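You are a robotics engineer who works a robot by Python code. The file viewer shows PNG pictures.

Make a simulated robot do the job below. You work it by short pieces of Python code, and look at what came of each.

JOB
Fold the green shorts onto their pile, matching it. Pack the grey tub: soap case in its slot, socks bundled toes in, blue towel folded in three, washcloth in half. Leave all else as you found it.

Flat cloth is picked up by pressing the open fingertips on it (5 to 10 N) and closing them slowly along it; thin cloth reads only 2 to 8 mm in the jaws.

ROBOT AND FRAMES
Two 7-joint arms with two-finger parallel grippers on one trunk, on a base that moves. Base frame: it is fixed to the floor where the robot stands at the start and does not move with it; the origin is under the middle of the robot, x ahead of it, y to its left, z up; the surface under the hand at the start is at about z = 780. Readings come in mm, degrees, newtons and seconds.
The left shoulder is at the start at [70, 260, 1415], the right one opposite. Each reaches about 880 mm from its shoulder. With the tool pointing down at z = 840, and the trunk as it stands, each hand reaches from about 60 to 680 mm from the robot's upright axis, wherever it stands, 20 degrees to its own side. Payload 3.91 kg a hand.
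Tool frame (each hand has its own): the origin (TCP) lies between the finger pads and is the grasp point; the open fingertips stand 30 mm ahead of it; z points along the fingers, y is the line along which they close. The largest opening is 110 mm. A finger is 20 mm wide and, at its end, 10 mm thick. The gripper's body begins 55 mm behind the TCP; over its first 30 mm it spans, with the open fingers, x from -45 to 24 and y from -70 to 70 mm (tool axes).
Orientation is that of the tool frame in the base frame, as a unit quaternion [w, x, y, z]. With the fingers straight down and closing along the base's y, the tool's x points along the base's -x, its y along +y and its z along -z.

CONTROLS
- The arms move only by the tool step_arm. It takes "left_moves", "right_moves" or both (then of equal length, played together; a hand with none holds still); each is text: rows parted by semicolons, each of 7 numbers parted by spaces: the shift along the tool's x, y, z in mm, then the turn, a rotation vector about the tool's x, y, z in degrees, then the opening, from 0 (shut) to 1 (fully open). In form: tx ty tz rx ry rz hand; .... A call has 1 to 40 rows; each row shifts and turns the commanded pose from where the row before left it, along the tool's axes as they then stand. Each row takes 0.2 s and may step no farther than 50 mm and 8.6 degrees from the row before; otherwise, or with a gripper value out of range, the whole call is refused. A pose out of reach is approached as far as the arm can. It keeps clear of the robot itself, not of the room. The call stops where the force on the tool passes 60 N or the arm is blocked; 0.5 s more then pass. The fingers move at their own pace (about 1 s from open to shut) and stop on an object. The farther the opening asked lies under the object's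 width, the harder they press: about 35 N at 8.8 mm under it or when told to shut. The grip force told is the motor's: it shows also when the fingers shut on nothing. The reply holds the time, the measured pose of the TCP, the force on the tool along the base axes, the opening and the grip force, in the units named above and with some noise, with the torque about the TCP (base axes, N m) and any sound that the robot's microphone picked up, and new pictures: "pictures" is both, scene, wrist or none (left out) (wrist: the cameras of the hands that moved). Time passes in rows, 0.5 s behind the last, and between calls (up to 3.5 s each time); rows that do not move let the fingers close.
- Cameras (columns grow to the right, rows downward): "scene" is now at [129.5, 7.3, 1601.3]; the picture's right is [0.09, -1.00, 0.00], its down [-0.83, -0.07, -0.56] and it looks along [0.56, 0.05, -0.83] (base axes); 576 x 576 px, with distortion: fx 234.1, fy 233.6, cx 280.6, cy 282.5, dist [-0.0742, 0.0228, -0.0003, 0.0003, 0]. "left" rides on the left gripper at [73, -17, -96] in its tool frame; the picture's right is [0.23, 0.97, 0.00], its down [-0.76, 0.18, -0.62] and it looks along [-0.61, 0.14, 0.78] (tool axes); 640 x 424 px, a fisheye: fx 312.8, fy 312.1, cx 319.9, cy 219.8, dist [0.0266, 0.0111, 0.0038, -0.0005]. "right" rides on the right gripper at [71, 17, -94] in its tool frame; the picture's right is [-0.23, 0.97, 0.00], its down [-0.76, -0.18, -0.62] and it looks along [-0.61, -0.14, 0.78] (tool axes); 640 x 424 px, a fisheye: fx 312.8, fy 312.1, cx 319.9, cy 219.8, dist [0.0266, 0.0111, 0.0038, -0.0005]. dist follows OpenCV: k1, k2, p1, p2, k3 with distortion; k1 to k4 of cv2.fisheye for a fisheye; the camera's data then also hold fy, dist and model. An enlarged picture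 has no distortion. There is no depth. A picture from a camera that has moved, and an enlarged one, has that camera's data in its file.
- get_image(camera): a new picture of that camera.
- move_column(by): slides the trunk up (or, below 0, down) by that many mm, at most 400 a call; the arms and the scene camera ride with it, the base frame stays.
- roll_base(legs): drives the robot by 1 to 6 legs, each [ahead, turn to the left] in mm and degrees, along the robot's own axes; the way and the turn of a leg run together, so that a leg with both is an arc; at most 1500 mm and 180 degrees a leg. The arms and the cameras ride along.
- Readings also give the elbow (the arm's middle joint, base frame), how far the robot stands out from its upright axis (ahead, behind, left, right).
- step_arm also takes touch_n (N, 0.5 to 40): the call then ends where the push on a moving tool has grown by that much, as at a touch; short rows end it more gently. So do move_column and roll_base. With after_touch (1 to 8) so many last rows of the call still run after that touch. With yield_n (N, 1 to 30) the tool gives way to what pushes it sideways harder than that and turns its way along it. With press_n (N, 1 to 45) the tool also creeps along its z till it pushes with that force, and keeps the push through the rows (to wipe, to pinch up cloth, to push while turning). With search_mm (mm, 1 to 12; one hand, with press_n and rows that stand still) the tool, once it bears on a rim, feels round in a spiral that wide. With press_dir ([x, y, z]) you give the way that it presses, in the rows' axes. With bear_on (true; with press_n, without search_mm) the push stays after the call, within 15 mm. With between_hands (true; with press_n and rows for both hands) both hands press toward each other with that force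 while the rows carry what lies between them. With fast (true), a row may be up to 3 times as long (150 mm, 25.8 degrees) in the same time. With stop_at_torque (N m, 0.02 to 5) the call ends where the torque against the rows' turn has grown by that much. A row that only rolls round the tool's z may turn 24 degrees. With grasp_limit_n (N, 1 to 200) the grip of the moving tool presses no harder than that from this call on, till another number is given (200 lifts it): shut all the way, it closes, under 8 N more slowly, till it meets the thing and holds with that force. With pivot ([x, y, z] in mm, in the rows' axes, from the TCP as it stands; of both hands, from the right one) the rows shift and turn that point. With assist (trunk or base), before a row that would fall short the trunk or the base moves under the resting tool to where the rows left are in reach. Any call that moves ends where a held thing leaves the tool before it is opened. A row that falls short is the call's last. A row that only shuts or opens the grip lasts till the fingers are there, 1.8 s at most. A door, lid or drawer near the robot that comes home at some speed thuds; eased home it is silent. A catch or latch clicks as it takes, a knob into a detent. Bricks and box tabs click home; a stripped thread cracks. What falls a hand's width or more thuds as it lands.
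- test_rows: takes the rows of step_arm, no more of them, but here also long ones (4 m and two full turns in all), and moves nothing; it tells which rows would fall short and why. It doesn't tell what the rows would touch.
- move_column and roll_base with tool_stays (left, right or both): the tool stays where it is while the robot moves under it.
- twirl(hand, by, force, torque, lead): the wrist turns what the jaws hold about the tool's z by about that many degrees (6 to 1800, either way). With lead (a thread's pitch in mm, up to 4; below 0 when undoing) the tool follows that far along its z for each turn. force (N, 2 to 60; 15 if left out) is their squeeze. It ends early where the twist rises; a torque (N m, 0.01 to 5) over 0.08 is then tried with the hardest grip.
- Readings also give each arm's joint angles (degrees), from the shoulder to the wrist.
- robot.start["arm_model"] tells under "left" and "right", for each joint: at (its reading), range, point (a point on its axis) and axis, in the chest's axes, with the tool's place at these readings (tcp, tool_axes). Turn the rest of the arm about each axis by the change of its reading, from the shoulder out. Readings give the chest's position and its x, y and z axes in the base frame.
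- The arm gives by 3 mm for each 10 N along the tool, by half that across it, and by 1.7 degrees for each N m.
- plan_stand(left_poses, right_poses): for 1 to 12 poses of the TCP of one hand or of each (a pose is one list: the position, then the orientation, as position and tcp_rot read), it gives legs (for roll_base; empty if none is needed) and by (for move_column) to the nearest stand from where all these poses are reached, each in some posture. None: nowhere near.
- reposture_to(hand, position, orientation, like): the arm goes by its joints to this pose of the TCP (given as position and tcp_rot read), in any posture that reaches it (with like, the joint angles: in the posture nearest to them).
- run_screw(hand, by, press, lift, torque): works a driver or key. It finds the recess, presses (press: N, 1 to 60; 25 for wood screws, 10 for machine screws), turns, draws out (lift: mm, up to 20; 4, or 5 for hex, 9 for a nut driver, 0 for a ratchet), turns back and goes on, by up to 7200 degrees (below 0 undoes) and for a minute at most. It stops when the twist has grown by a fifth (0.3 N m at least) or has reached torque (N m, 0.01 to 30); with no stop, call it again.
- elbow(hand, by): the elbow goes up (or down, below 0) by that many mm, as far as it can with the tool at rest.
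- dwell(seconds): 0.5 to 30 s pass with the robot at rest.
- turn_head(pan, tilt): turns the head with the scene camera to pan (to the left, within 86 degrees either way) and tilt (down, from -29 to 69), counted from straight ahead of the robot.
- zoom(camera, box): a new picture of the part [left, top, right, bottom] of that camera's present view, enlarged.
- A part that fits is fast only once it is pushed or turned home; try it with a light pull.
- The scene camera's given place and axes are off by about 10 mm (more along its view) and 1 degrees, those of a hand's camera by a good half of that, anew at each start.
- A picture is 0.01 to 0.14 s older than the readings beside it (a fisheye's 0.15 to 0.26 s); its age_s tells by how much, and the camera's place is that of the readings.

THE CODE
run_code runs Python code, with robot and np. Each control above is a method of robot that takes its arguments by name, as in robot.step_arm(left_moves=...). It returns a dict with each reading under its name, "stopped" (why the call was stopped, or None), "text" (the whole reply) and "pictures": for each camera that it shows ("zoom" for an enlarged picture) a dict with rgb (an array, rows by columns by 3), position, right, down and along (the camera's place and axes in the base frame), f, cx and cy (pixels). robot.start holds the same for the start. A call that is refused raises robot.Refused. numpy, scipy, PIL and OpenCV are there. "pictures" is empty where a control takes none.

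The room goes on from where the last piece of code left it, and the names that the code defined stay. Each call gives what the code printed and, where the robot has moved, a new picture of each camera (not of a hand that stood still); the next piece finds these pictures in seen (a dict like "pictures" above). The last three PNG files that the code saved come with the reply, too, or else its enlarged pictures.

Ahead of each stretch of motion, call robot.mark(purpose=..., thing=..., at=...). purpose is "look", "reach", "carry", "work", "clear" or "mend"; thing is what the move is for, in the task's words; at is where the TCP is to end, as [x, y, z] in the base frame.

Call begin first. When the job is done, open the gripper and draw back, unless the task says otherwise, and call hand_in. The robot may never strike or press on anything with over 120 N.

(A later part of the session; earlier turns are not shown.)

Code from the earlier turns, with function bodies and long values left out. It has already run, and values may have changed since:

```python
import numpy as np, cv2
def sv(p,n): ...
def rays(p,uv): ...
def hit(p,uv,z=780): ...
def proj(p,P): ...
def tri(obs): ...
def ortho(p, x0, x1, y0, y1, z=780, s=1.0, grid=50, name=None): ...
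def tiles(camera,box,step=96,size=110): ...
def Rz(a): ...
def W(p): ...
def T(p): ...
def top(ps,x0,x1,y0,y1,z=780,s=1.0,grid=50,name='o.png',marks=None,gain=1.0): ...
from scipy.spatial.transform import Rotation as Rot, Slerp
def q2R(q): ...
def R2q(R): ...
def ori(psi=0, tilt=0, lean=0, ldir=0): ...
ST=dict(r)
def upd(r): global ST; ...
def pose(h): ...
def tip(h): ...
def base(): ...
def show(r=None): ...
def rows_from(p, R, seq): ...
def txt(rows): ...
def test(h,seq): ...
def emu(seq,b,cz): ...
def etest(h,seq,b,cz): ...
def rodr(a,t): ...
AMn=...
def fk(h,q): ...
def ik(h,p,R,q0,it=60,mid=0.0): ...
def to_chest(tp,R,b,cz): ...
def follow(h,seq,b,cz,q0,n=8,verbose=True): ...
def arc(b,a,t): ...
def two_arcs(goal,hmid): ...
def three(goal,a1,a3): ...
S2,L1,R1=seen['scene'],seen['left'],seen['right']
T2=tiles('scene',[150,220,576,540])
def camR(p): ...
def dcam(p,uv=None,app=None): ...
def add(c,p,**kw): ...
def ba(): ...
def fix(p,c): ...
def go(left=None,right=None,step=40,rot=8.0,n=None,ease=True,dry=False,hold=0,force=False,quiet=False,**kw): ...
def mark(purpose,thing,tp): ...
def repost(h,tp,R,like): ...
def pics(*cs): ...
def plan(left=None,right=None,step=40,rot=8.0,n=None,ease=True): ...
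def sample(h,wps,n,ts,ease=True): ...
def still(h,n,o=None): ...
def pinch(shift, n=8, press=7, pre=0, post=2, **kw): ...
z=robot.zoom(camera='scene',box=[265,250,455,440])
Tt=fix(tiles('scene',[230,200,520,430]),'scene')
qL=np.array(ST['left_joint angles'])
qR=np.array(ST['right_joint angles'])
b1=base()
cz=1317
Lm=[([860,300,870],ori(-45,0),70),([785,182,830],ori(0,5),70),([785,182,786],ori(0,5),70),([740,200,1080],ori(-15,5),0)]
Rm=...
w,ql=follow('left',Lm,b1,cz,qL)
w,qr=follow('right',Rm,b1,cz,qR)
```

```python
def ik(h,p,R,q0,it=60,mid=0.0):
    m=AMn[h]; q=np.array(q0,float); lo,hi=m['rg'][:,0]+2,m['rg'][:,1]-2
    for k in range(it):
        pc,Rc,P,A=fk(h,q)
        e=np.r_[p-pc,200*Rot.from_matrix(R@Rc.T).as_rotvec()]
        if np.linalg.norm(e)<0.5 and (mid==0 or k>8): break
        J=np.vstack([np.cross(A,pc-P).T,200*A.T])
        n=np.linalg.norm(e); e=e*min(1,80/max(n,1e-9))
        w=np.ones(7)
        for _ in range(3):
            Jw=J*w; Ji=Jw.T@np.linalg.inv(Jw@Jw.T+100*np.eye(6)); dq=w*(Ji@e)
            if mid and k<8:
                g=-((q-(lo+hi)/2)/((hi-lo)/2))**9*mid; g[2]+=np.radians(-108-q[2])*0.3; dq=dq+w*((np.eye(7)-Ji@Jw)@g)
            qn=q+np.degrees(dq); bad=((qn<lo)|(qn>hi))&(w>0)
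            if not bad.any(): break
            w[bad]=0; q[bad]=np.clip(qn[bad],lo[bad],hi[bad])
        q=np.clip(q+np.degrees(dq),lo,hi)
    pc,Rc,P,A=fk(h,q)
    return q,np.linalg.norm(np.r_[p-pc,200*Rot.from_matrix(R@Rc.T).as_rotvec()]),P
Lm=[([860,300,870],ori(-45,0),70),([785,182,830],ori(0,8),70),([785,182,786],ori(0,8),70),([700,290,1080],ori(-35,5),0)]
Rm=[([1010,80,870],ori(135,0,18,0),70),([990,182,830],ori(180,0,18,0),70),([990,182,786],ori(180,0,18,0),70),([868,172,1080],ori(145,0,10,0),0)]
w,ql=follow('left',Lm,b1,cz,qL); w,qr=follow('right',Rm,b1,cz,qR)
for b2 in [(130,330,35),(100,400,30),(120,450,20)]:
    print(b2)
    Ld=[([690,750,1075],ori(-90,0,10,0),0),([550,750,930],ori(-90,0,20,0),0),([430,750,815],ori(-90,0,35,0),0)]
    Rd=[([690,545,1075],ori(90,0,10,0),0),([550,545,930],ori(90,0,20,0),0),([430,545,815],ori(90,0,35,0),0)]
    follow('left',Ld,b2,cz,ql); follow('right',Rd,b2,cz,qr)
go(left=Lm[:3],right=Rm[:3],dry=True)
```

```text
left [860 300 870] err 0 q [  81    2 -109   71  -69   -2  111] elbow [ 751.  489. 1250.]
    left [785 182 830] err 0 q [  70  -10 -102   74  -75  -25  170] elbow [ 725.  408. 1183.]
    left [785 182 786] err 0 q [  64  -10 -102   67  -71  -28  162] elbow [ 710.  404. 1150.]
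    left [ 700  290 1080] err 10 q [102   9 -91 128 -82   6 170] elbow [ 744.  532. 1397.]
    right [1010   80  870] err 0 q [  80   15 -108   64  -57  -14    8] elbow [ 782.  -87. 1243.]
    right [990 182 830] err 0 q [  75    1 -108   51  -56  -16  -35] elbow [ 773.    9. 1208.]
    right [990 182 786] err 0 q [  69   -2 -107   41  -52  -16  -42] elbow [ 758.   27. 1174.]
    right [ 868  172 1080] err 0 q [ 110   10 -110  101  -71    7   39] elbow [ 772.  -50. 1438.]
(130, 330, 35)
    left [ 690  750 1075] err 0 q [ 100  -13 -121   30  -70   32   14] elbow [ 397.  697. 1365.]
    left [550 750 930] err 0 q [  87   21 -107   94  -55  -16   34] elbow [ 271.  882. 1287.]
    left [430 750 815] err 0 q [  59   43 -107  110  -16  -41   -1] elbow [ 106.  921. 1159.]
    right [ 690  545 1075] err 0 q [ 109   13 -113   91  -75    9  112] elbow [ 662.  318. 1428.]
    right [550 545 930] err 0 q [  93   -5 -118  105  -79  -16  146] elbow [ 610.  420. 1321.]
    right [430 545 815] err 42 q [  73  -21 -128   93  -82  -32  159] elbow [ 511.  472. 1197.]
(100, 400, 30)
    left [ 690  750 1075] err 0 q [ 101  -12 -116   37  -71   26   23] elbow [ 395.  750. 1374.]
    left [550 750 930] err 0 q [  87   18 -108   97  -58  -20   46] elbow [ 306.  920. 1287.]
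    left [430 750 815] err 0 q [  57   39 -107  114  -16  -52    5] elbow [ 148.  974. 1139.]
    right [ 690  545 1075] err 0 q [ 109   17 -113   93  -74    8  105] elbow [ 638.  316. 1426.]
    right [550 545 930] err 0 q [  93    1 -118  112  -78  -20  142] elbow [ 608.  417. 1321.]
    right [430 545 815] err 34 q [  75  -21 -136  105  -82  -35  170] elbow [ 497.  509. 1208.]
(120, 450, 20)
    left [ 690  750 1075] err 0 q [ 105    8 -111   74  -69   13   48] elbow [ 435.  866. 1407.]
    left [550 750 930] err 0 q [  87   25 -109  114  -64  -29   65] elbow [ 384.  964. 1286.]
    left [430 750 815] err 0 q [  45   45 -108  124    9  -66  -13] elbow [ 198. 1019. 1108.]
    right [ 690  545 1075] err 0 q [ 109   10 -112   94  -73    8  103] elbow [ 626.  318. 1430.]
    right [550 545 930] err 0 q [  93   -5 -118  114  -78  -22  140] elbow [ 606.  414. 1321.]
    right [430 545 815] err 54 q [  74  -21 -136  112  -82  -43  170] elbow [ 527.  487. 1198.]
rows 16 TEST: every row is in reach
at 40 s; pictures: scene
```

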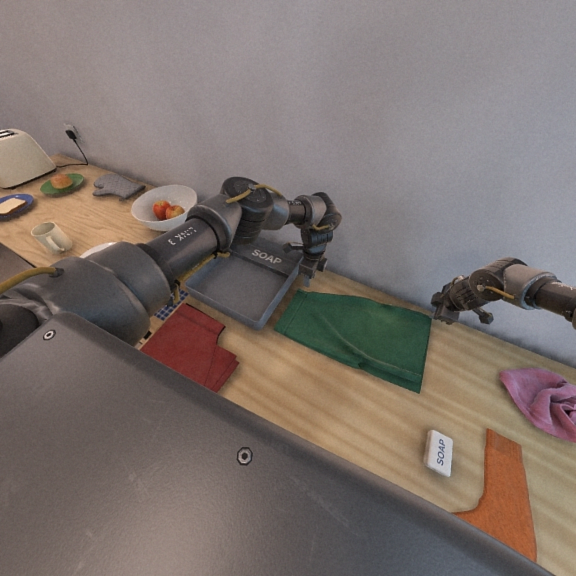

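```python
mark('reach','green shorts',[990,182,786])
Lm=[([860,300,865],ori(-45,0),76),([785,184,825],ori(0,3),76),([785,184,797],ori(0,3),76)]
Rm=[([995,80,865],ori(135,0,16,0),76),([990,184,825],ori(180,0,12,0),76),([990,184,797],ori(180,0,12,0),76)]
r=go(left=Lm,right=Rm)
r=upd(robot.step_arm(left_moves=txt(still('left',7)),right_moves=txt(still('right',7)),press_n=9)); show(r)
```

```text
left tip [783.7 184.  797.6] z [ 0.05  0.   -1.  ] face 0 open 76.2 gf 0.0 F [0.1 0.1 0.2] elb [ 710.  403. 1152.] q [63, -10, -96, 63, -75, -25, 157]
right tip [989.2 183.5 797. ] z [ 0.2   0.   -0.98] face -180 open 76.3 gf 0.1 F [ 0.1 -0.4 -0.2] elb [ 753.   68. 1200.] q [74, -10, -130, 33, -48, 10, -30]
base [325.2 215.    3.9] chest z 1319.7 t 44.6
  > left joints allow a turn about the tool's z of: [0.0, -20.0]
  > right joints allow a turn about the tool's z of: [320.0, 0.0]
STOPPED: stopped in row 7 (right hand): the arm was blocked (forearm on the other arm); the commanded pose is now the measured one
left tip [782.1 188.1 785.2] z [ 0.05 -0.   -1.  ] face 0 open 76.1 gf 0.2 F [-0.6 -1.5  4.4] elb [ 706.  406. 1144.] q [62, -9, -97, 62, -74, -26, 156]
right tip [1004.2  179.6  788.6] z [ 0.22 -0.   -0.97] face -180 open 76.3 gf 0.1 F [ 0.1 -0.4  1. ] elb [ 737.   90. 1178.] q [71, -14, -136, 21, -46, 17, -31]
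base [325.2 215.    4. ] chest z 1319.3 t 46.7
  > left joints allow a turn about the tool's z of: [0.0, -30.0]
  > right joints allow a turn about the tool's z of: [0.0, -150.0]
  > the right forearm leant on something, up to 66 N
  > hardest press of base, trunk or arm so far: 65 N
  > stops so far: 1
  > stopped in row 7 (right hand): the arm was blocked (forearm on the other arm); the commanded pose is now the measured one
at 47 s; hardest press of base, trunk or arm so far: 65 N; pictures: scene, right, left
```

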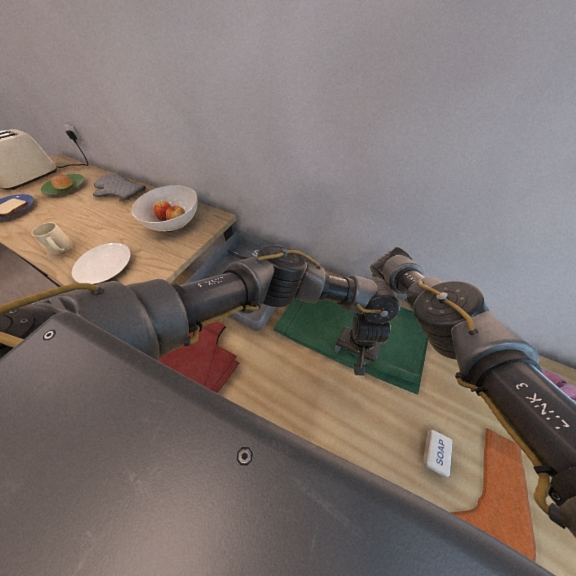

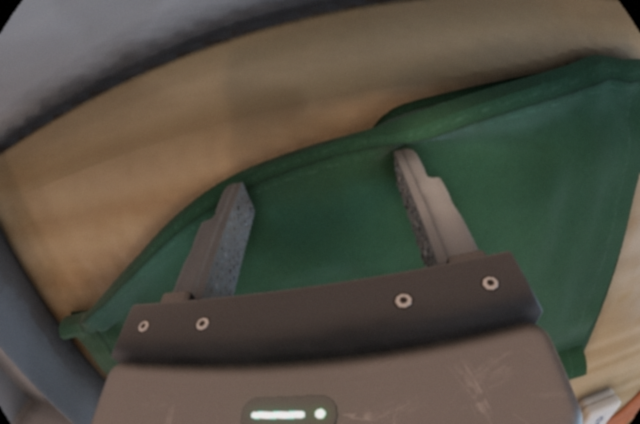

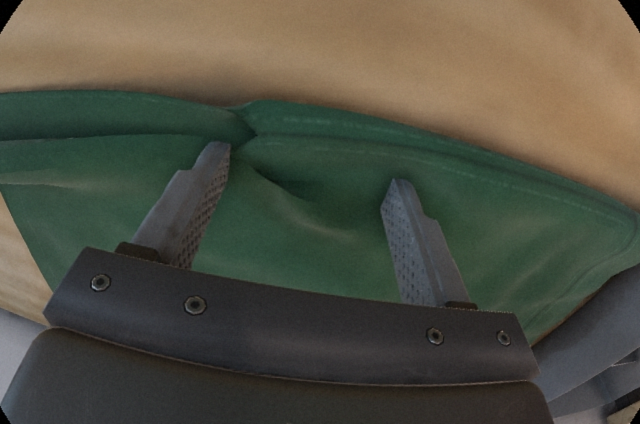

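```python
def links(h,q,b,cz):
    p,R,P,A=fk(h,q); pts=[P[1],P[3],P[4],P[5],p-55*R[:,2]]
    pts=[Rz(b[2])@a+[b[0],b[1],cz] for a in pts]
    return np.vstack([np.linspace(pts[i],pts[i+1],12) for i in range(4)])
def clear(ql,qr,b,cz):
    A=links('left',ql,b,cz); B=links('right',qr,b,cz)
    return np.linalg.norm(A[:,None]-B[None],axis=2).min()
def qs(): return np.array(ST['left_joint angles']),np.array(ST['right_joint angles'])
def follow2(L,R_,b,cz,ql=None,qr=None,verbose=True):
    if ql is None: ql,qr=qs()
    for l,r_ in zip(L,R_):
        wl,ql=follow('left',[l],b,cz,ql,verbose=False); wr,qr=follow('right',[r_],b,cz,qr,verbose=False)
        if verbose: print('  ',np.round(l[0]),np.round(r_[0]),'err %.0f %.0f clear %.0f'%(wl,wr,clear(ql,qr,b,cz)),ql.round().astype(int),qr.round().astype(int))
    return ql,qr
print('now',clear(*qs(),base(),1319))
for b,cz in [((325,215,4),1320),((325,215,4),1240),((370,218,4),1320),((370,218,4),1260),((370,220,10),1260),((360,220,12),1280)]:
  for tl,tr in[(0,12)]:
    print(b,cz,tl,tr)
    follow2([([785,184,800],ori(0,tl),76),([785,184,785],ori(0,tl),76)],[([990,184,800],ori(180,0,tr,0),76),([990,184,785],ori(180,0,tr,0),76)],b,cz)
```

```text
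now 78.93141992991019
(325, 215, 4) 1320 0 12
   [785 184 800] [990 184 800] err 0 0 clear 89 [  67  -12 -103   61  -72  -15  159] [  70   -7 -107   28  -57   -5  -48]
   [785 184 785] [990 184 785] err 0 0 clear 78 [  65  -13 -104   58  -70  -16  157] [  68  -11 -108   18  -55   -2  -52]
(325, 215, 4) 1240 0 12
   [785 184 800] [990 184 800] err 0 0 clear 106 [  77  -10 -101   73  -78  -10  170] [  80   -1 -107   48  -64   -6  -35]
   [785 184 785] [990 184 785] err 0 0 clear 105 [  76  -11 -104   72  -75   -9  170] [  78   -1 -107   46  -63   -6  -37]
(370, 218, 4) 1320 0 12
   [785 184 800] [990 184 800] err 0 0 clear 118 [  65  -11 -103   72  -74  -20  168] [  71    2 -107   53  -59  -15  -34]
   [785 184 785] [990 184 785] err 0 0 clear 116 [  64  -11 -103   69  -73  -21  165] [  70    1 -107   50  -57  -15  -36]
(370, 218, 4) 1260 0 12
   [785 184 800] [990 184 800] err 12 0 clear 114 [ 69  -9 -96  77 -82 -18 170] [  79    4 -107   64  -64  -13  -26]
   [785 184 785] [990 184 785] err 6 0 clear 116 [ 67  -9 -96  76 -82 -21 170] [  77    3 -107   61  -62  -14  -27]
(370, 220, 10) 1260 0 12
   [785 184 800] [990 184 800] err 0 0 clear 136 [  72  -17 -101   73  -79  -15  170] [  79   13 -107   74  -64  -16  -20]
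   [785 184 785] [990 184 785] err 0 0 clear 137 [  71  -17 -104   71  -76  -14  169] [  78   13 -108   72  -63  -16  -21]
(360, 220, 12) 1280 0 12
   [785 184 800] [990 184 800] err 0 0 clear 138 [  70  -20 -104   65  -76  -14  164] [  77   15 -107   71  -62  -17  -22]
   [785 184 785] [990 184 785] err 0 0 clear 137 [  68  -20 -104   62  -75  -15  161] [  75   15 -107   69  -60  -17  -24]
at 47 s; hardest press of base, trunk or arm so far: 65 N; pictures: none, as the robot has not moved
```

```python
mark('mend','green shorts',[990,184,800])
r=go(left=[([783,186,802],ori(0,2),76)],right=[([990,182,803],ori(180,0,13,0),76)],step=8,force=True)
r=upd(robot.roll_base(legs=[[45,4]],tool_stays='both')); show(r)
print('clear',clear(*qs(),base(),ST['chest position'][2]))
```

```text
left tip [783.2 186.2 800.8] z [ 0.03  0.   -1.  ] face 0 open 76.2 gf 0.0 F [-0.  -0.1  0. ] elb [ 710.  404. 1152.] q [63, -10, -95, 63, -76, -25, 157]
right tip [990.  181.4 803.4] z [ 0.22 -0.   -0.97] face -180 open 76.3 gf 0.0 F [-0.2  0.3  0. ] elb [ 760.   56. 1208.] q [75, -8, -128, 38, -49, 6, -29]
base [325.2 215.    3.9] chest z 1319.7 t 48.0
  > left joints allow a turn about the tool's z of: [40.0, -20.0]
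  > right joints allow a turn about the tool's z of: [320.0, -10.0]
  > hardest press of base, trunk or arm so far: 65 N
  > stops so far: 1
left tip [782.5 186.1 800.3] z [ 0.03  0.   -1.  ] face 0 open 76.2 gf 0.0 F [0.3 0.2 0.2] elb [ 730.  411. 1141.] q [61, -13, -96, 68, -79, -28, 162]
right tip [989.6 180.7 802.5] z [ 0.22 -0.   -0.97] face -180 open 76.3 gf 0.0 F [-0.1  0.1  0.1] elb [ 838.   10. 1227.] q [78, 5, -123, 65, -51, -9, -19]
base [368.9 217.6   7.6] chest z 1319.7 t 50.0
  > hardest press of base, trunk or arm so far: 65 N
  > stops so far: 1
clear 123.51446367021094
at 50 s; hardest press of base, trunk or arm so far: 65 N; pictures: scene, right, left
```

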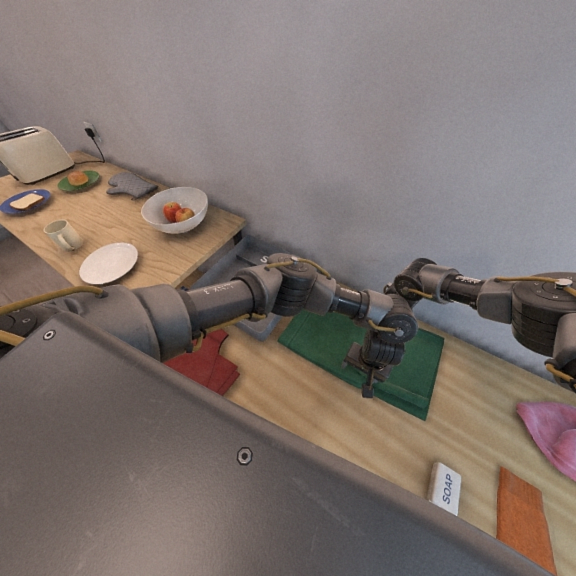

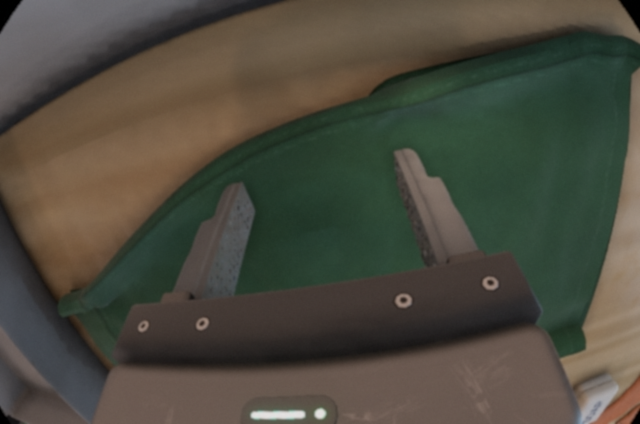

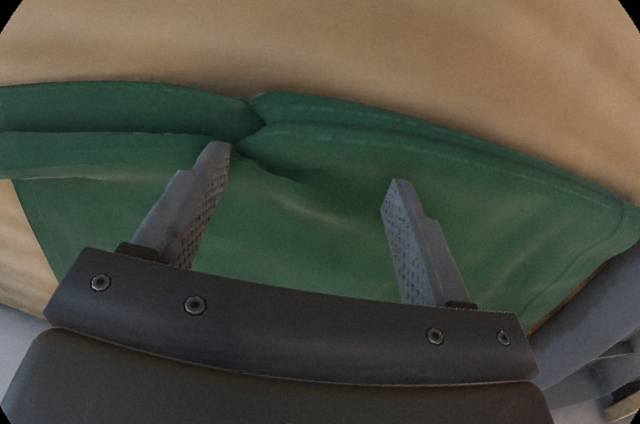

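```python
mark('work','green shorts',[990,184,786])
r=go(left=[([786,185,791],ori(0,2),76)],right=[([988,184,793],ori(180,0,10,0),76)],step=8,quiet=True)
r=pinch({'left':[0,0,0],'right':[0,0,0]},n=12,pre=6,press=9)
print('clear',clear(*qs(),base(),ST['chest position'][2]))
```

```text
left tip [786.1 184.7 785.2] z [ 0.04 -0.   -1.  ] face 0 open 8.6 gf 34.7 F [ 0.3  1.5 10.1] elb [ 725.  407. 1134.] q [60, -14, -97, 64, -76, -29, 158]
right tip [989.3 185.2 786.5] z [ 0.18 -0.   -0.98] face -180 open 8.2 gf 26.7 F [-2.  -0.6  9. ] elb [ 832.   25. 1212.] q [76, 3, -123, 57, -50, -4, -22]
base [368.9 217.6   7.6] chest z 1319.7 t 56.2
  > left joints allow a turn about the tool's z of: [350.0, -20.0]
  > right joints allow a turn about the tool's z of: [320.0, -160.0]
  > hardest press of base, trunk or arm so far: 65 N
  > stops so far: 1
clear 123.93871639214676
at 56 s; hardest press of base, trunk or arm so far: 65 N; pictures: scene, right, left
```

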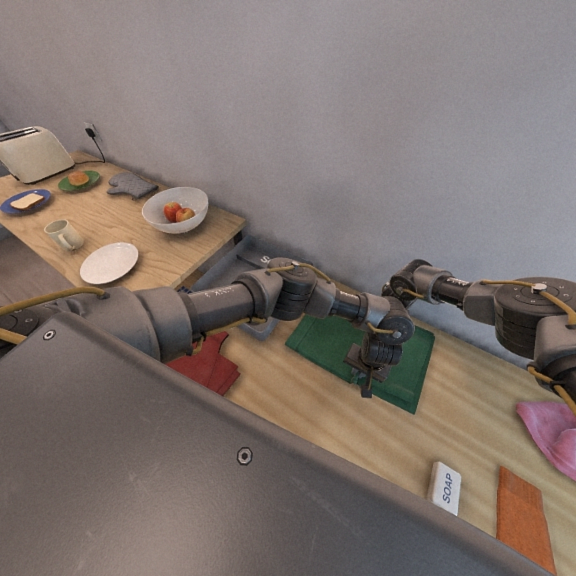

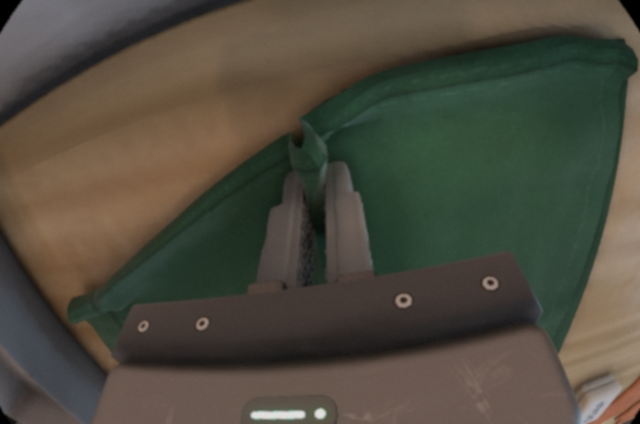

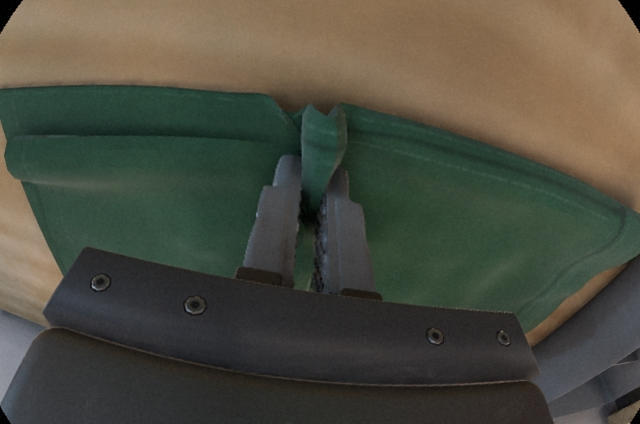

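```python
mark('carry','green shorts',[430,545,815])
follow2([([784,186,920],ori(0,2),0)],[([989,185,920],ori(180,0,10,0),0)],base(),1320)
r=go(left=[([784,186,920],ori(0,2))],right=[([989,185,920],ori(180,0,10,0))],step=25)
```

```text
[784 186 920] [989 185 920] err 26 0 clear 125 [ 78 -12 -97  80 -82  -9 170] [  87   10 -108   75  -68   -8  -17]
rows 7 TEST: left hand would fall short: row 5, 6, 7 (row 5: joint 5, 7 at its end (1 is at the shoulder); short by 25.0 mm and 0.0 degrees; another posture of the arm reaches the last pose; with assist the robot looks for a place from which the rows are in reach)
Traceback (most recent call last):
  File "code34", line 4, in <module>
    r=go(left=[([784,186,920],ori(0,2))],right=[([989,185,920],ori(180,0,10,0))],step=25)
  File "code20", line 40, in go
    raise RuntimeError('not in reach')
RuntimeError: not in reach
at 56 s; hardest press of base, trunk or arm so far: 65 N; pictures: scene
```

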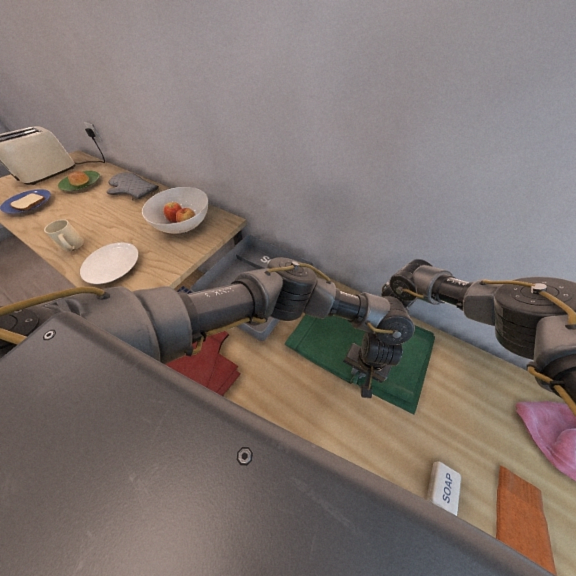

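```python
r=upd(robot.move_column(by=100)); show(r)
```

```text
left tip [786.4 185.  881.1] z [ 0.03  0.   -1.  ] face 0 open 8.5 gf 35.1 F [ 1.1  0.3 -0.7] elb [ 724.  407. 1233.] q [59, -14, -97, 64, -76, -29, 158]
right tip [989.6 184.3 881.2] z [ 0.17 -0.   -0.98] face -180 open 8.2 gf 26.2 F [-1.2  0.1 -0.8] elb [ 831.   26. 1309.] q [76, 3, -123, 57, -50, -4, -22]
base [368.9 217.6   7.6] chest z 1419.6 t 61.7
  > hardest press of base, trunk or arm so far: 65 N
  > stops so far: 1
at 62 s; hardest press of base, trunk or arm so far: 65 N; pictures: scene, right, left
```

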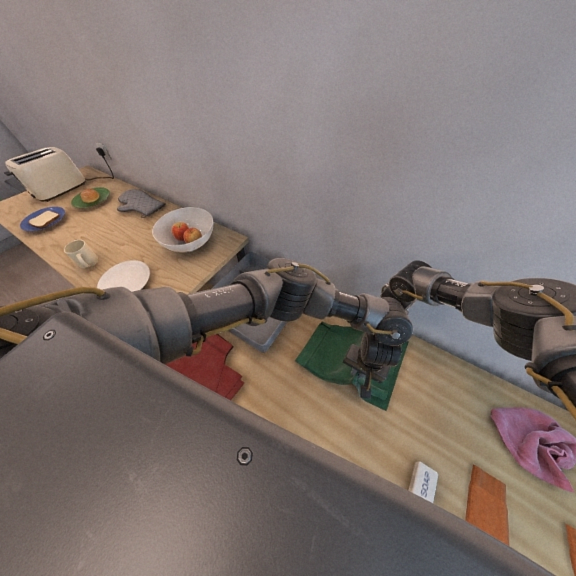

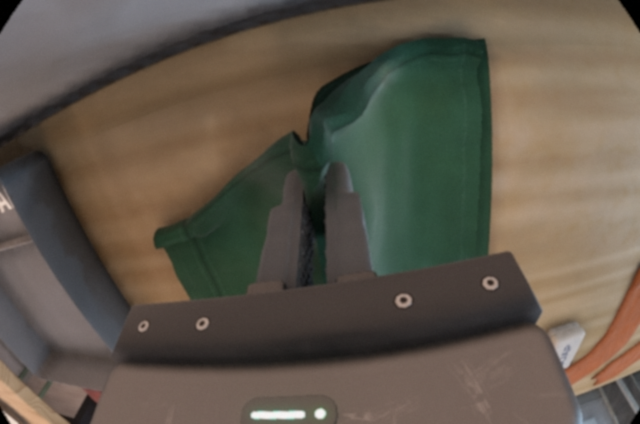

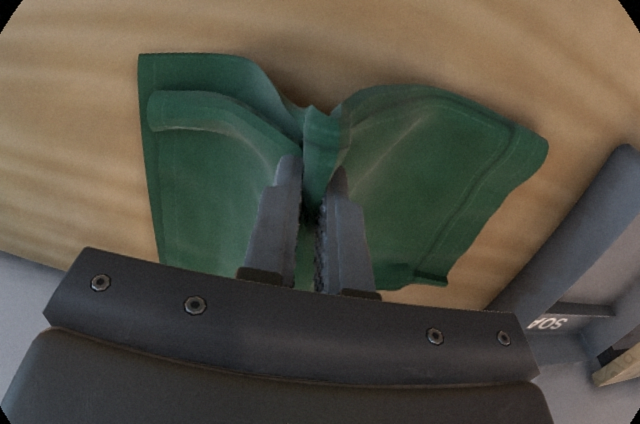

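```python
def pair(c,ang,z,half=101,ll=0,lr=None,ldir=None):
    # ang: direction from the left to the right hand
    d=np.array([np.cos(np.radians(ang)),np.sin(np.radians(ang)),0]); c=np.array([c[0],c[1],z],float)
    lr=ll if lr is None else lr; ld=0 if ldir is None else ldir
    return (c-half*d,ori(ang,0,ll,ld),0),(c+half*d,ori(180+ang,0,lr,ld),0)
Pp=[pair((885,195),-12,985,ll=3,lr=10),pair((875,225),-45,1060,ll=8,lr=10),pair((860,265),-100,1080,ll=10,lr=10)]
cz=1420
ql,qr=follow2([p[0] for p in Pp],[p[1] for p in Pp],base(),cz)
for b2 in [(60,520,10),(60,560,15),(100,560,15),(30,560,10)]:
    print(b2)
    Pd=[pair((690,644),-90,1060,ll=15),pair((550,644),-90,915,ll=22),pair((440,644),-90,815,ll=35)]
    follow2([p[0] for p in Pd],[p[1] for p in Pd],b2,cz,ql,qr)
```

```text
[786. 216. 985.] [984. 174. 985.] err 0 0 clear 163 [  80  -10 -107   89  -75  -13  169] [  82   11 -108   74  -66  -11   -8]
   [ 804.  296. 1060.] [ 946.  154. 1060.] err 0 0 clear 192 [  94    1 -110  109  -71  -10  144] [  93   17 -110   94  -70   -8   39]
   [ 878.  364. 1080.] [ 842.  166. 1080.] err 0 0 clear 197 [  96   11 -110  101  -69   -7   72] [  98   14 -112  117  -72  -12  120]
(60, 520, 10)
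   [ 690.  745. 1060.] [ 690.  543. 1060.] err 0 0 clear 202 [  90   11 -108   70  -63   -5   50] [  92    6 -110   76  -69   -9   80]
   [550. 745. 915.] [550. 543. 915.] err 0 0 clear 201 [  70   23 -108   97  -54  -41   56] [  70    4 -111   92  -72  -42   99]
   [440. 745. 815.] [440. 543. 815.] err 0 0 clear 201 [  40   33 -112  101   19  -62   -7] [  43    1 -107   85  -72  -80   96]
(60, 560, 15)
   [ 690.  745. 1060.] [ 690.  543. 1060.] err 0 0 clear 202 [  89   -2 -108   59  -64   -2   48] [  92   19 -110   89  -69  -12   84]
   [550. 745. 915.] [550. 543. 915.] err 0 0 clear 198 [  70   11 -108   91  -56  -39   57] [  70   15 -112  103  -74  -46  105]
   [440. 745. 815.] [440. 543. 815.] err 0 0 clear 156 [  45   22 -116   98    8  -65    4] [  56   -8 -139   92  -82  -63  143]
(100, 560, 15)
   [ 690.  745. 1060.] [ 690.  543. 1060.] err 0 0 clear 202 [  91    3 -108   74  -64   -7   57] [  93   20 -111   99  -71  -15   93]
   [550. 745. 915.] [550. 543. 915.] err 0 0 clear 189 [  68   13 -108   99  -59  -44   63] [  70   11 -116  108  -79  -47  118]
   [440. 745. 815.] [440. 543. 815.] err 0 11 clear 154 [  42   23 -122  102   25  -68   -7] [  56  -14 -145   94  -82  -59  152]
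(30, 560, 10)
   [ 690.  745. 1060.] [ 690.  543. 1060.] err 0 0 clear 202 [  89    2 -108   56  -64   -1   47] [  91   11 -109   73  -68   -8   73]
   [550. 745. 915.] [550. 543. 915.] err 0 0 clear 202 [  71   16 -108   89  -54  -38   57] [  71   12 -109   93  -68  -42   91]
   [440. 745. 815.] [440. 543. 815.] err 0 0 clear 202 [  46   25 -114   97    4  -64   10] [  47    9 -111   91  -58  -78   86]
at 62 s; hardest press of base, trunk or arm so far: 65 N; pictures: none, as the robot has not moved
```

```python
Pp=[pair((885,195),-12,985,ll=3,lr=10),pair((878,225),-40,1055,ll=8,lr=10),pair((870,275),-92,1080,ll=10,lr=10)]
r=go(left=[p[0] for p in Pp],right=[p[1] for p in Pp],step=30,rot=5)
print(three((40,530,10),-80,-60))
```

```text
left tip [ 873.3  375.5 1080.6] z [ 0.17  0.   -0.99] face -92 open 7.9 gf 33.5 F [-0.3 -2.  -1. ] elb [ 767.  583. 1464.] q [99, 12, -114, 103, -66, -6, 81]
right tip [ 866.7  173.9 1079.9] z [ 0.17  0.   -0.99] face 88 open 7.9 gf 24.2 F [-0.1  1.8 -2. ] elb [ 849.  -40. 1461.] q [98, 13, -112, 111, -70, -10, 106]
base [368.9 217.6   7.6] chest z 1419.4 t 67.2
  > left joints allow a turn about the tool's z of: [260.0, -90.0]
  > right joints allow a turn about the tool's z of: [60.0, -280.0]
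  > hardest press of base, trunk or arm so far: 65 N
  > stops so far: 1
[[-80, 116.23703708775463], [505.64230385857735, 0], [-60, -113.83703708775464]]
at 67 s; hardest press of base, trunk or arm so far: 65 N; pictures: scene, right, left
```

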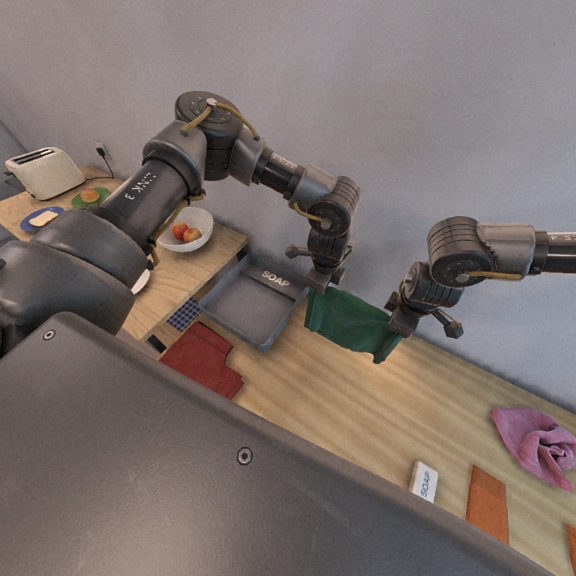

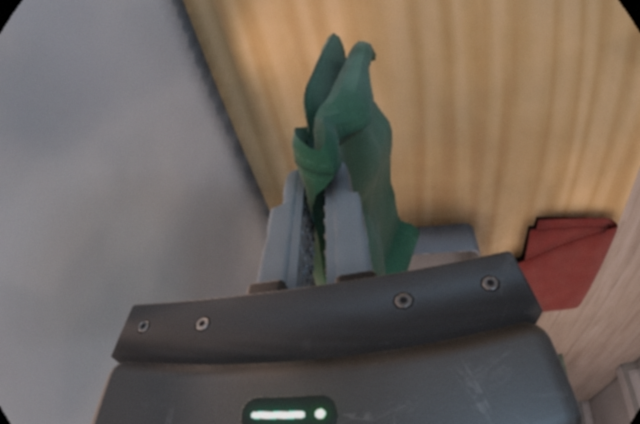

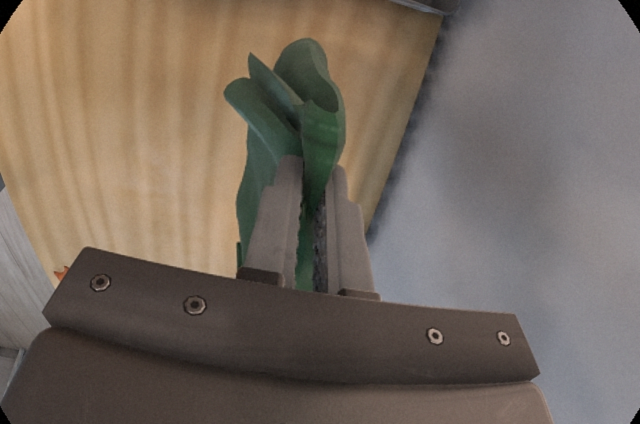

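```python
def three(goal,a1,a3,back=False):
    from scipy.optimize import fsolve
    b=base()
    def f(x):
        e=arc(arc(arc(b,a1,x[0]-b[2]),x[1],0),a3,goal[2]-x[0]); return e[:2]-np.array(goal[:2])
    d=np.array(goal[:2])-b[:2]
    if back: d=-d
    x=fsolve(f,[np.degrees(np.arctan2(d[1],d[0])),np.linalg.norm(d)*(-1 if back else 1)])
    return [[a1,float(x[0]-b[2])],[float(x[1]),0],[a3,float(goal[2]-x[0])]]
legs=three((40,530,10),-100,-60,True); print(legs)
r=upd(robot.roll_base(legs=legs)); show(r)
Tt=fix(tiles('scene',[200,220,480,430]),'scene')
top(Tt,370,760,400,850,z=798,s=2,grid=20,name='o.png');
```

```text
[[-100, -61.07626835847076], [-316.24857565106345, 0], [-60, 63.47626835847076]]
left tip [ 537.9  712.1 1080.4] z [ 0.17  0.01 -0.99] face -89 open 7.6 gf 32.7 F [ 0.1 -1.3 -0.9] elb [ 424.  915. 1463.] q [99, 12, -114, 103, -66, -6, 81]
right tip [ 540.   510.2 1080.5] z [ 0.17  0.01 -0.99] face -269 open 7.7 gf 23.8 F [-0.3  1.2 -0.9] elb [ 531.  294. 1461.] q [98, 13, -112, 111, -70, -9, 106]
base [ 40.5 532.5  10.1] chest z 1419.5 t 76.7
  > hardest press of base, trunk or arm so far: 65 N
  > stops so far: 1
at 77 s; hardest press of base, trunk or arm so far: 65 N; pictures: scene, right, left, o.png
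```

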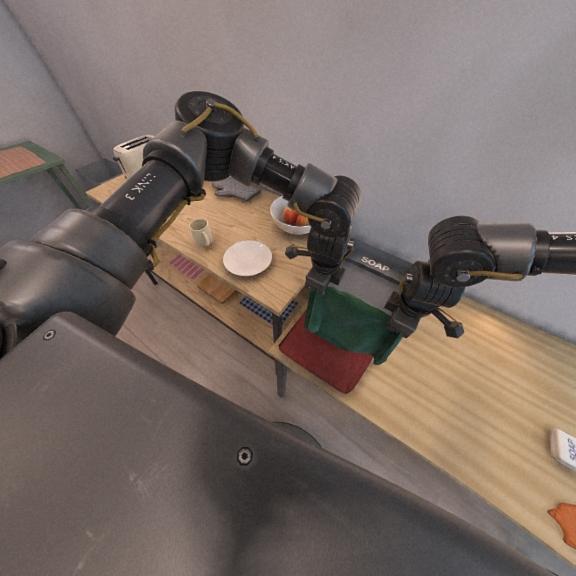

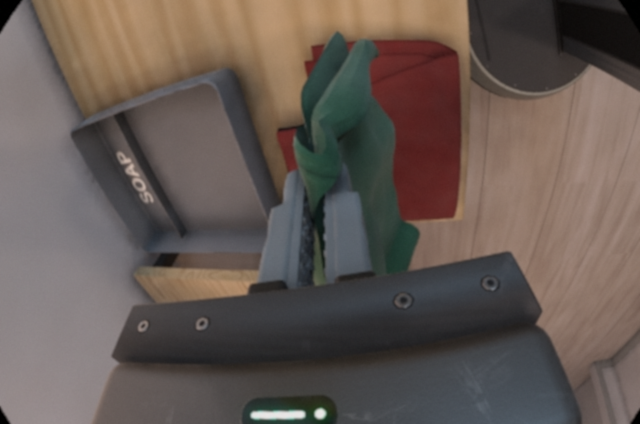

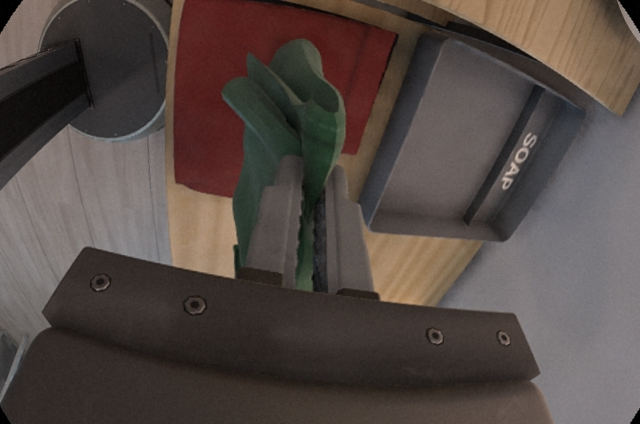

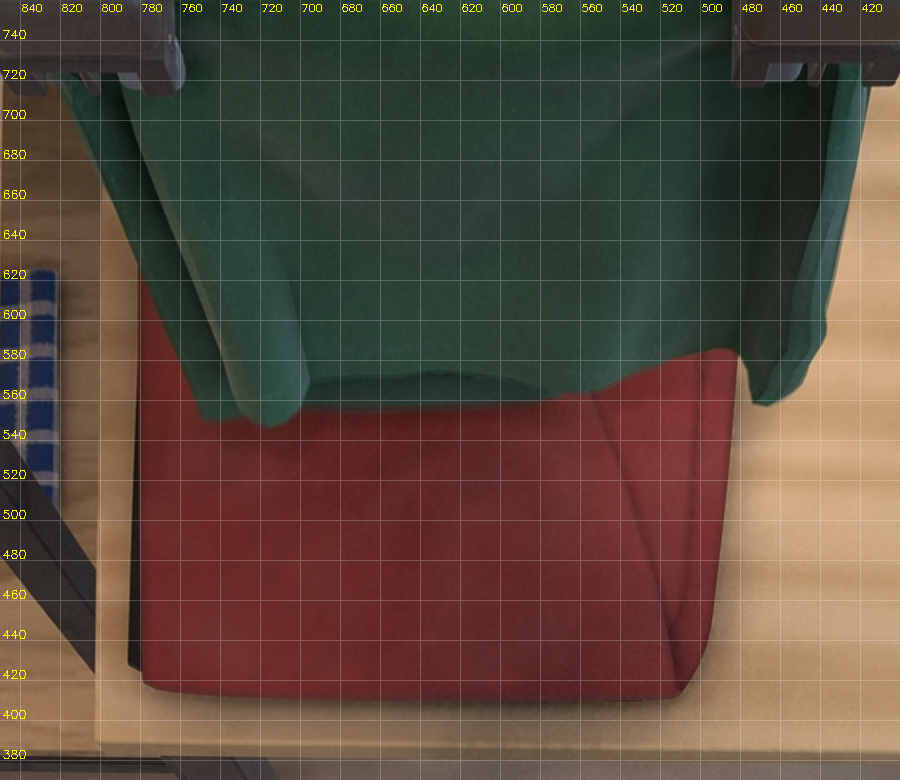

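```python
S5=seen['scene']
z=robot.zoom(camera='scene',box=[240,270,340,370])['pictures']['zoom']; Zn=z
c=[t for t in T2 if 20<proj(t,hit(S2,[(168,300)]))[0][0]<556 and 20<proj(t,hit(S2,[(168,300)]))[0][1]<556][0]
sv(np.hstack([z['rgb'],c['rgb']]),'a.png'); Zn2=c
```

```text
at 79 s; hardest press of base, trunk or arm so far: 65 N; pictures: a.png
```

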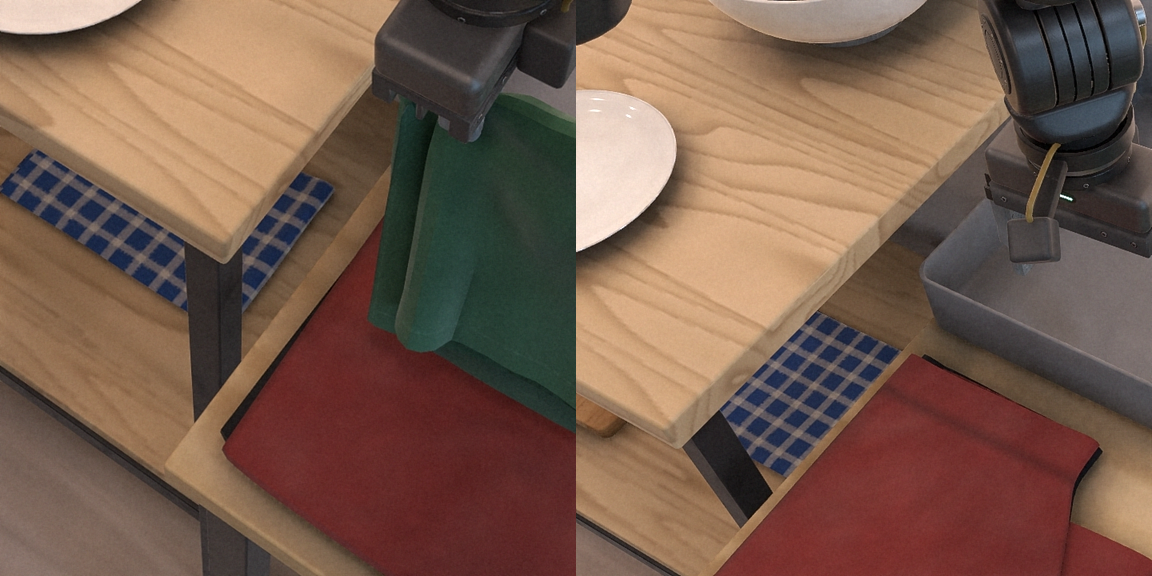

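```python
for a,b in [((230,240),(673-576,424)),((224,263),(680-576,448))]:
    X,e=tri([(fix(Zn,'scene'),a),(fix(Zn2,'scene'),b)]); print(T(X).round(),e)
zt=T(X)[2]
print(T(hit(fix(Zn2,'scene'),[(673-576,424),(1003-576,85)],905)).round())
```

```text
[503. 829. 892.] [1.1, 1.1]
[498. 831. 866.] [0.3, 0.3]
[[500. 819. 905.]
 [899. 822. 905.]]
at 79 s; hardest press of base, trunk or arm so far: 65 N; pictures: none, as the robot has not moved
```

```python
Pd=[pair((690,641),-90,1075,ll=8),pair((690,641),-90,1025,ll=10),pair((660,641),-90,978,ll=15),pair((585,641),-90,920,ll=22)]
follow2([p[0] for p in Pd],[p[1] for p in Pd],base(),1420)
r=go(left=[p[0] for p in Pd],right=[p[1] for p in Pd],step=20,rot=5)
```

```text
[ 690.  742. 1075.] [ 690.  540. 1075.] err 0 0 clear 192 [  91    1 -110   49  -69    9   41] [  93    6 -110   65  -70    4   71]
   [ 690.  742. 1025.] [ 690.  540. 1025.] err 0 0 clear 202 [  85    1 -108   48  -65    2   40] [  87    6 -109   63  -68   -4   69]
   [660. 742. 978.] [660. 540. 978.] err 0 0 clear 202 [  81    8 -107   65  -59  -12   46] [  81    8 -108   73  -65  -17   75]
   [585. 742. 920.] [585. 540. 920.] err 0 0 clear 202 [  72   17 -107   86  -52  -34   52] [  72    9 -108   86  -66  -39   87]
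left tip [585.2 741.7 919.9] z [ 0.37  0.   -0.93] face -90 open 7.6 gf 32.8 F [ 0.3 -1.1 -0.4] elb [ 416.  920. 1342.] q [81, 12, -124, 87, -43, -27, 62]
right tip [585.  540.2 920.2] z [ 0.37 -0.   -0.93] face 90 open 7.6 gf 23.9 F [ 0.4  0.7 -0.5] elb [ 519.  351. 1335.] q [80, 4, -123, 88, -58, -31, 95]
base [ 40.5 532.5  10.1] chest z 1420.0 t 84.5
  > left joints allow a turn about the tool's z of: [240.0, -290.0]
  > right joints allow a turn about the tool's z of: [100.0, -280.0]
  > hardest press of base, trunk or arm so far: 65 N
  > stops so far: 1
at 85 s; hardest press of base, trunk or arm so far: 65 N; pictures: scene, right, left
```

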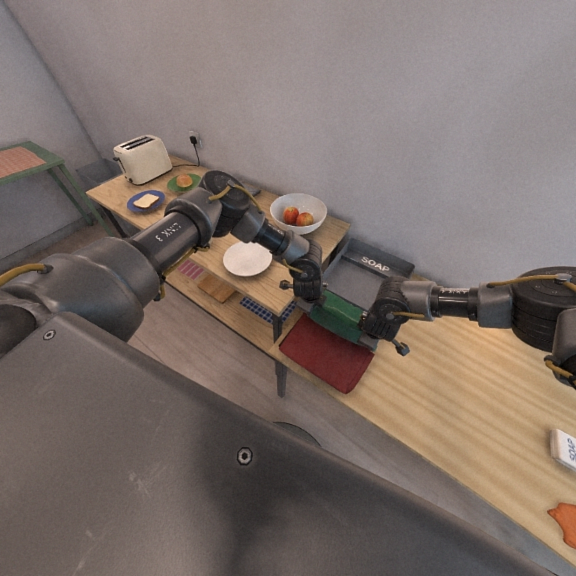

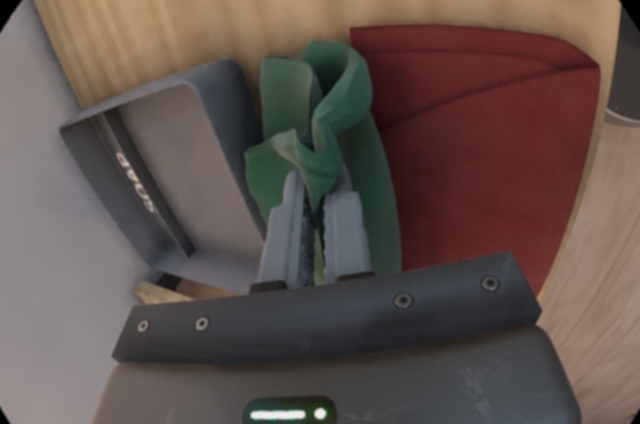

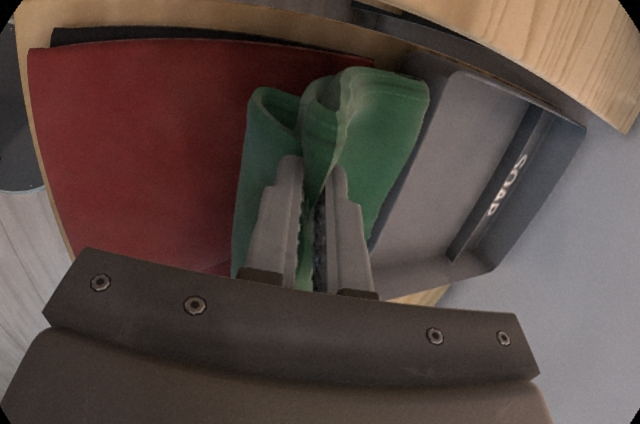

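```python
Pd=[pair((505,641),-90,862,ll=30),pair((447,641),-90,820,ll=38)]
follow2([p[0] for p in Pd],[p[1] for p in Pd],base(),1420)
r=go(left=[p[0] for p in Pd],right=[p[1] for p in Pd],step=18,rot=5)
Tt=fix(tiles('scene',[230,240,440,430]),'scene')
top(Tt,370,760,400,850,z=806,s=2,grid=20,name='o.png');
```

```text
[505. 742. 862.] [505. 540. 862.] err 0 0 clear 201 [  58   25 -108   97  -33  -56   38] [  58    6 -108   90  -71  -62   95]
   [447. 742. 820.] [447. 540. 820.] err 0 0 clear 202 [  39   30 -110   98   22  -62  -11] [  45    6 -108   88  -61  -82   87]
left tip [448.1 742.9 820.4] z [ 0.62 -0.   -0.78] face -90 open 7.6 gf 32.2 F [ 1.8 -1.6  1.5] elb [ 336.  964. 1210.] q [58, 20, -137, 99, 11, -66, 25]
right tip [447.6 539.9 819.9] z [ 0.62  0.   -0.78] face -270 open 7.6 gf 23.2 F [1.6 1.3 0.9] elb [ 429.  391. 1177.] q [52, -4, -124, 85, -76, -72, 117]
base [ 40.5 532.5  10.1] chest z 1418.9 t 88.8
  > left joints allow a turn about the tool's z of: [220.0, -270.0]
  > right joints allow a turn about the tool's z of: [260.0, -300.0]
  > hardest press of base, trunk or arm so far: 65 N
  > stops so far: 1
at 89 s; hardest press of base, trunk or arm so far: 65 N; pictures: scene, right, left, o.png
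```

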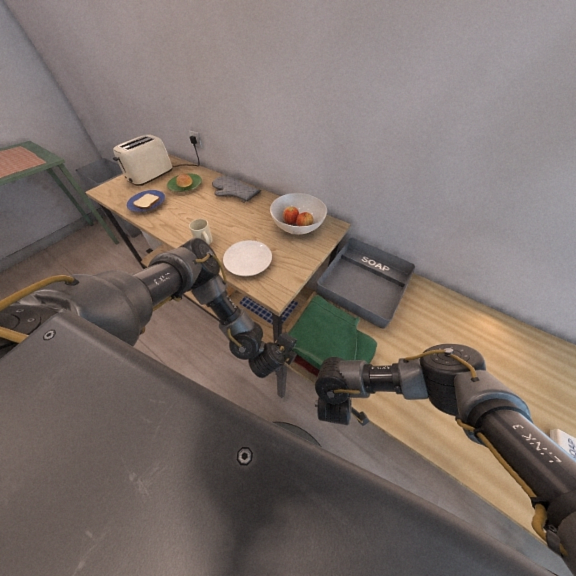

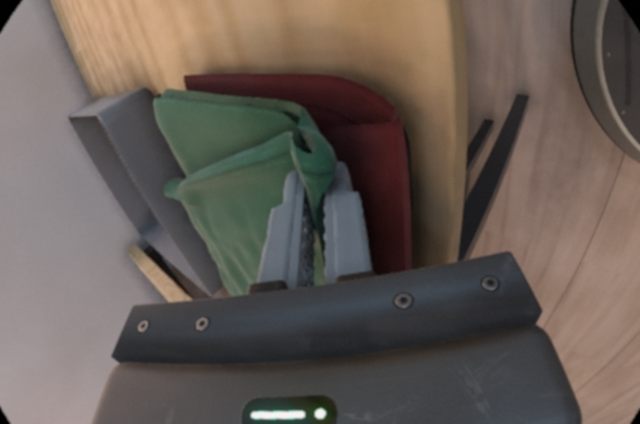

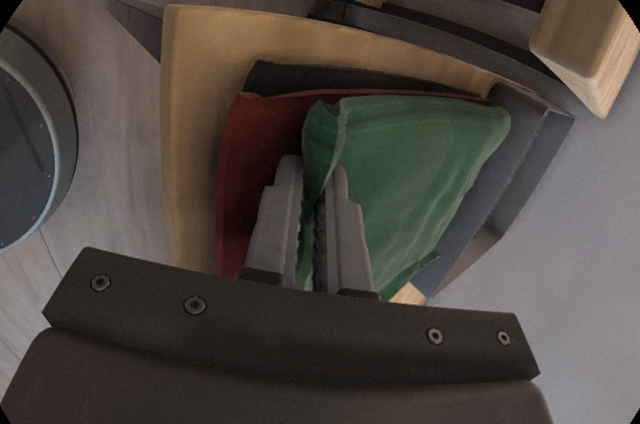

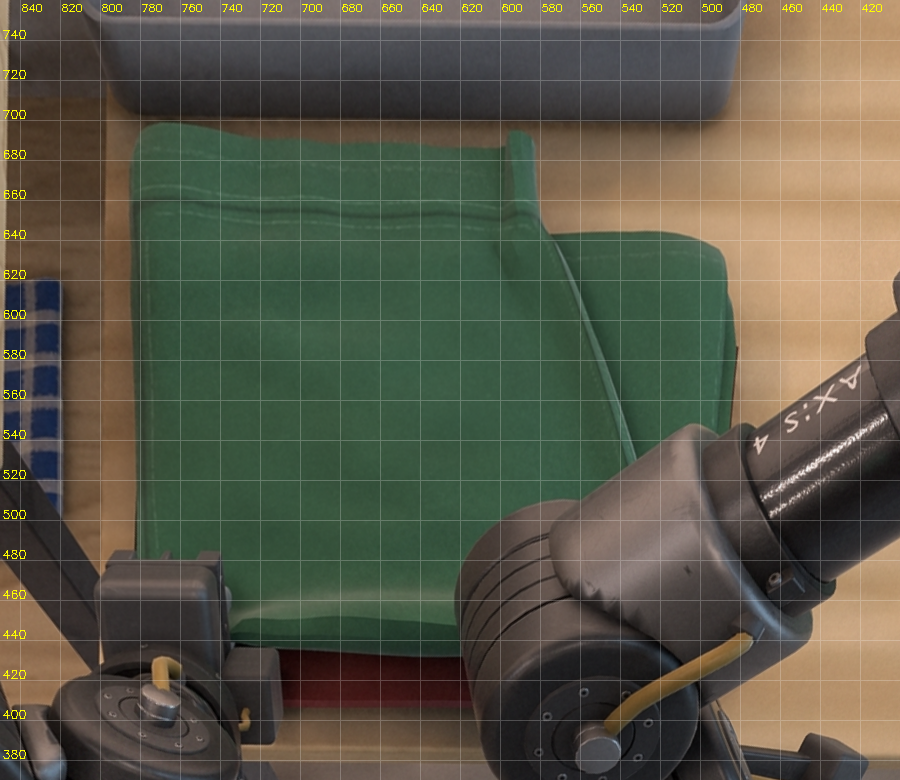

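```python
def pr(c,z,o,ll,half=101):
    a,b=pair(c,-90,z,half=half,ll=ll); return (a[0],a[1],o),(b[0],b[1],o)
Pd=[pr((436,641),817,0,42)]
r=go(left=[p[0] for p in Pd],right=[p[1] for p in Pd],step=6,rot=3,quiet=True)
mark('clear','green shorts',[380,641,880])
Pd=[pr((432,641),822,36,42),pr((395,641),822,40,42),pr((375,641),880,50,30,half=115)]
follow2([p[0] for p in Pd],[p[1] for p in Pd],base(),1420)
rows,seqs=plan(left=[p[0] for p in Pd[:1]],right=[p[1] for p in Pd[:1]],n=4)
r=go(left=[p[0] for p in Pd[:1]],right=[p[1] for p in Pd[:1]],n=4,quiet=True)
r=go(left=[p[0] for p in Pd[1:]],right=[p[1] for p in Pd[1:]],step=15)
Tt=fix(tiles('scene',[230,240,440,430]),'scene')
top(Tt,370,760,400,850,z=808,s=2,grid=20,name='o.png');
```

```text
[432. 742. 822.] [432. 540. 822.] err 0 0 clear 202 [  31   30 -107   98   42  -58  -32] [  41    6 -109   89  -58  -90   84]
   [395. 742. 822.] [395. 540. 822.] err 0 0 clear 202 [  25   31 -107  101   53  -57  -43] [  37    7 -107   92  -52  -96   78]
   [375. 756. 880.] [375. 526. 880.] err 0 0 clear 230 [ 32  40 -96 119   7 -74 -11] [  32   19 -100  113   -1  -99   19]
left tip [374.6 756.  880.4] z [ 0.5   0.   -0.87] face -90 open 49.6 gf 0.0 F [ 0.5 -0.   0.4] elb [ 204. 1046. 1164.] q [36, 39, -101, 120, 4, -75, -4]
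right tip [374.9 526.  879.7] z [ 0.5   0.   -0.87] face 90 open 50.7 gf 0.1 F [-0.  -0.1  0.1] elb [ 259.  250. 1056.] q [13, 13, -63, 110, -65, -103, 47]
base [ 40.5 532.5  10.1] chest z 1419.2 t 94.6
  > left joints allow a turn about the tool's z of: [260.0, -250.0]
  > right joints allow a turn about the tool's z of: [170.0, -20.0]
  > hardest press of base, trunk or arm so far: 65 N
  > stops so far: 1
at 95 s; hardest press of base, trunk or arm so far: 65 N; pictures: scene, right, left, o.png
```

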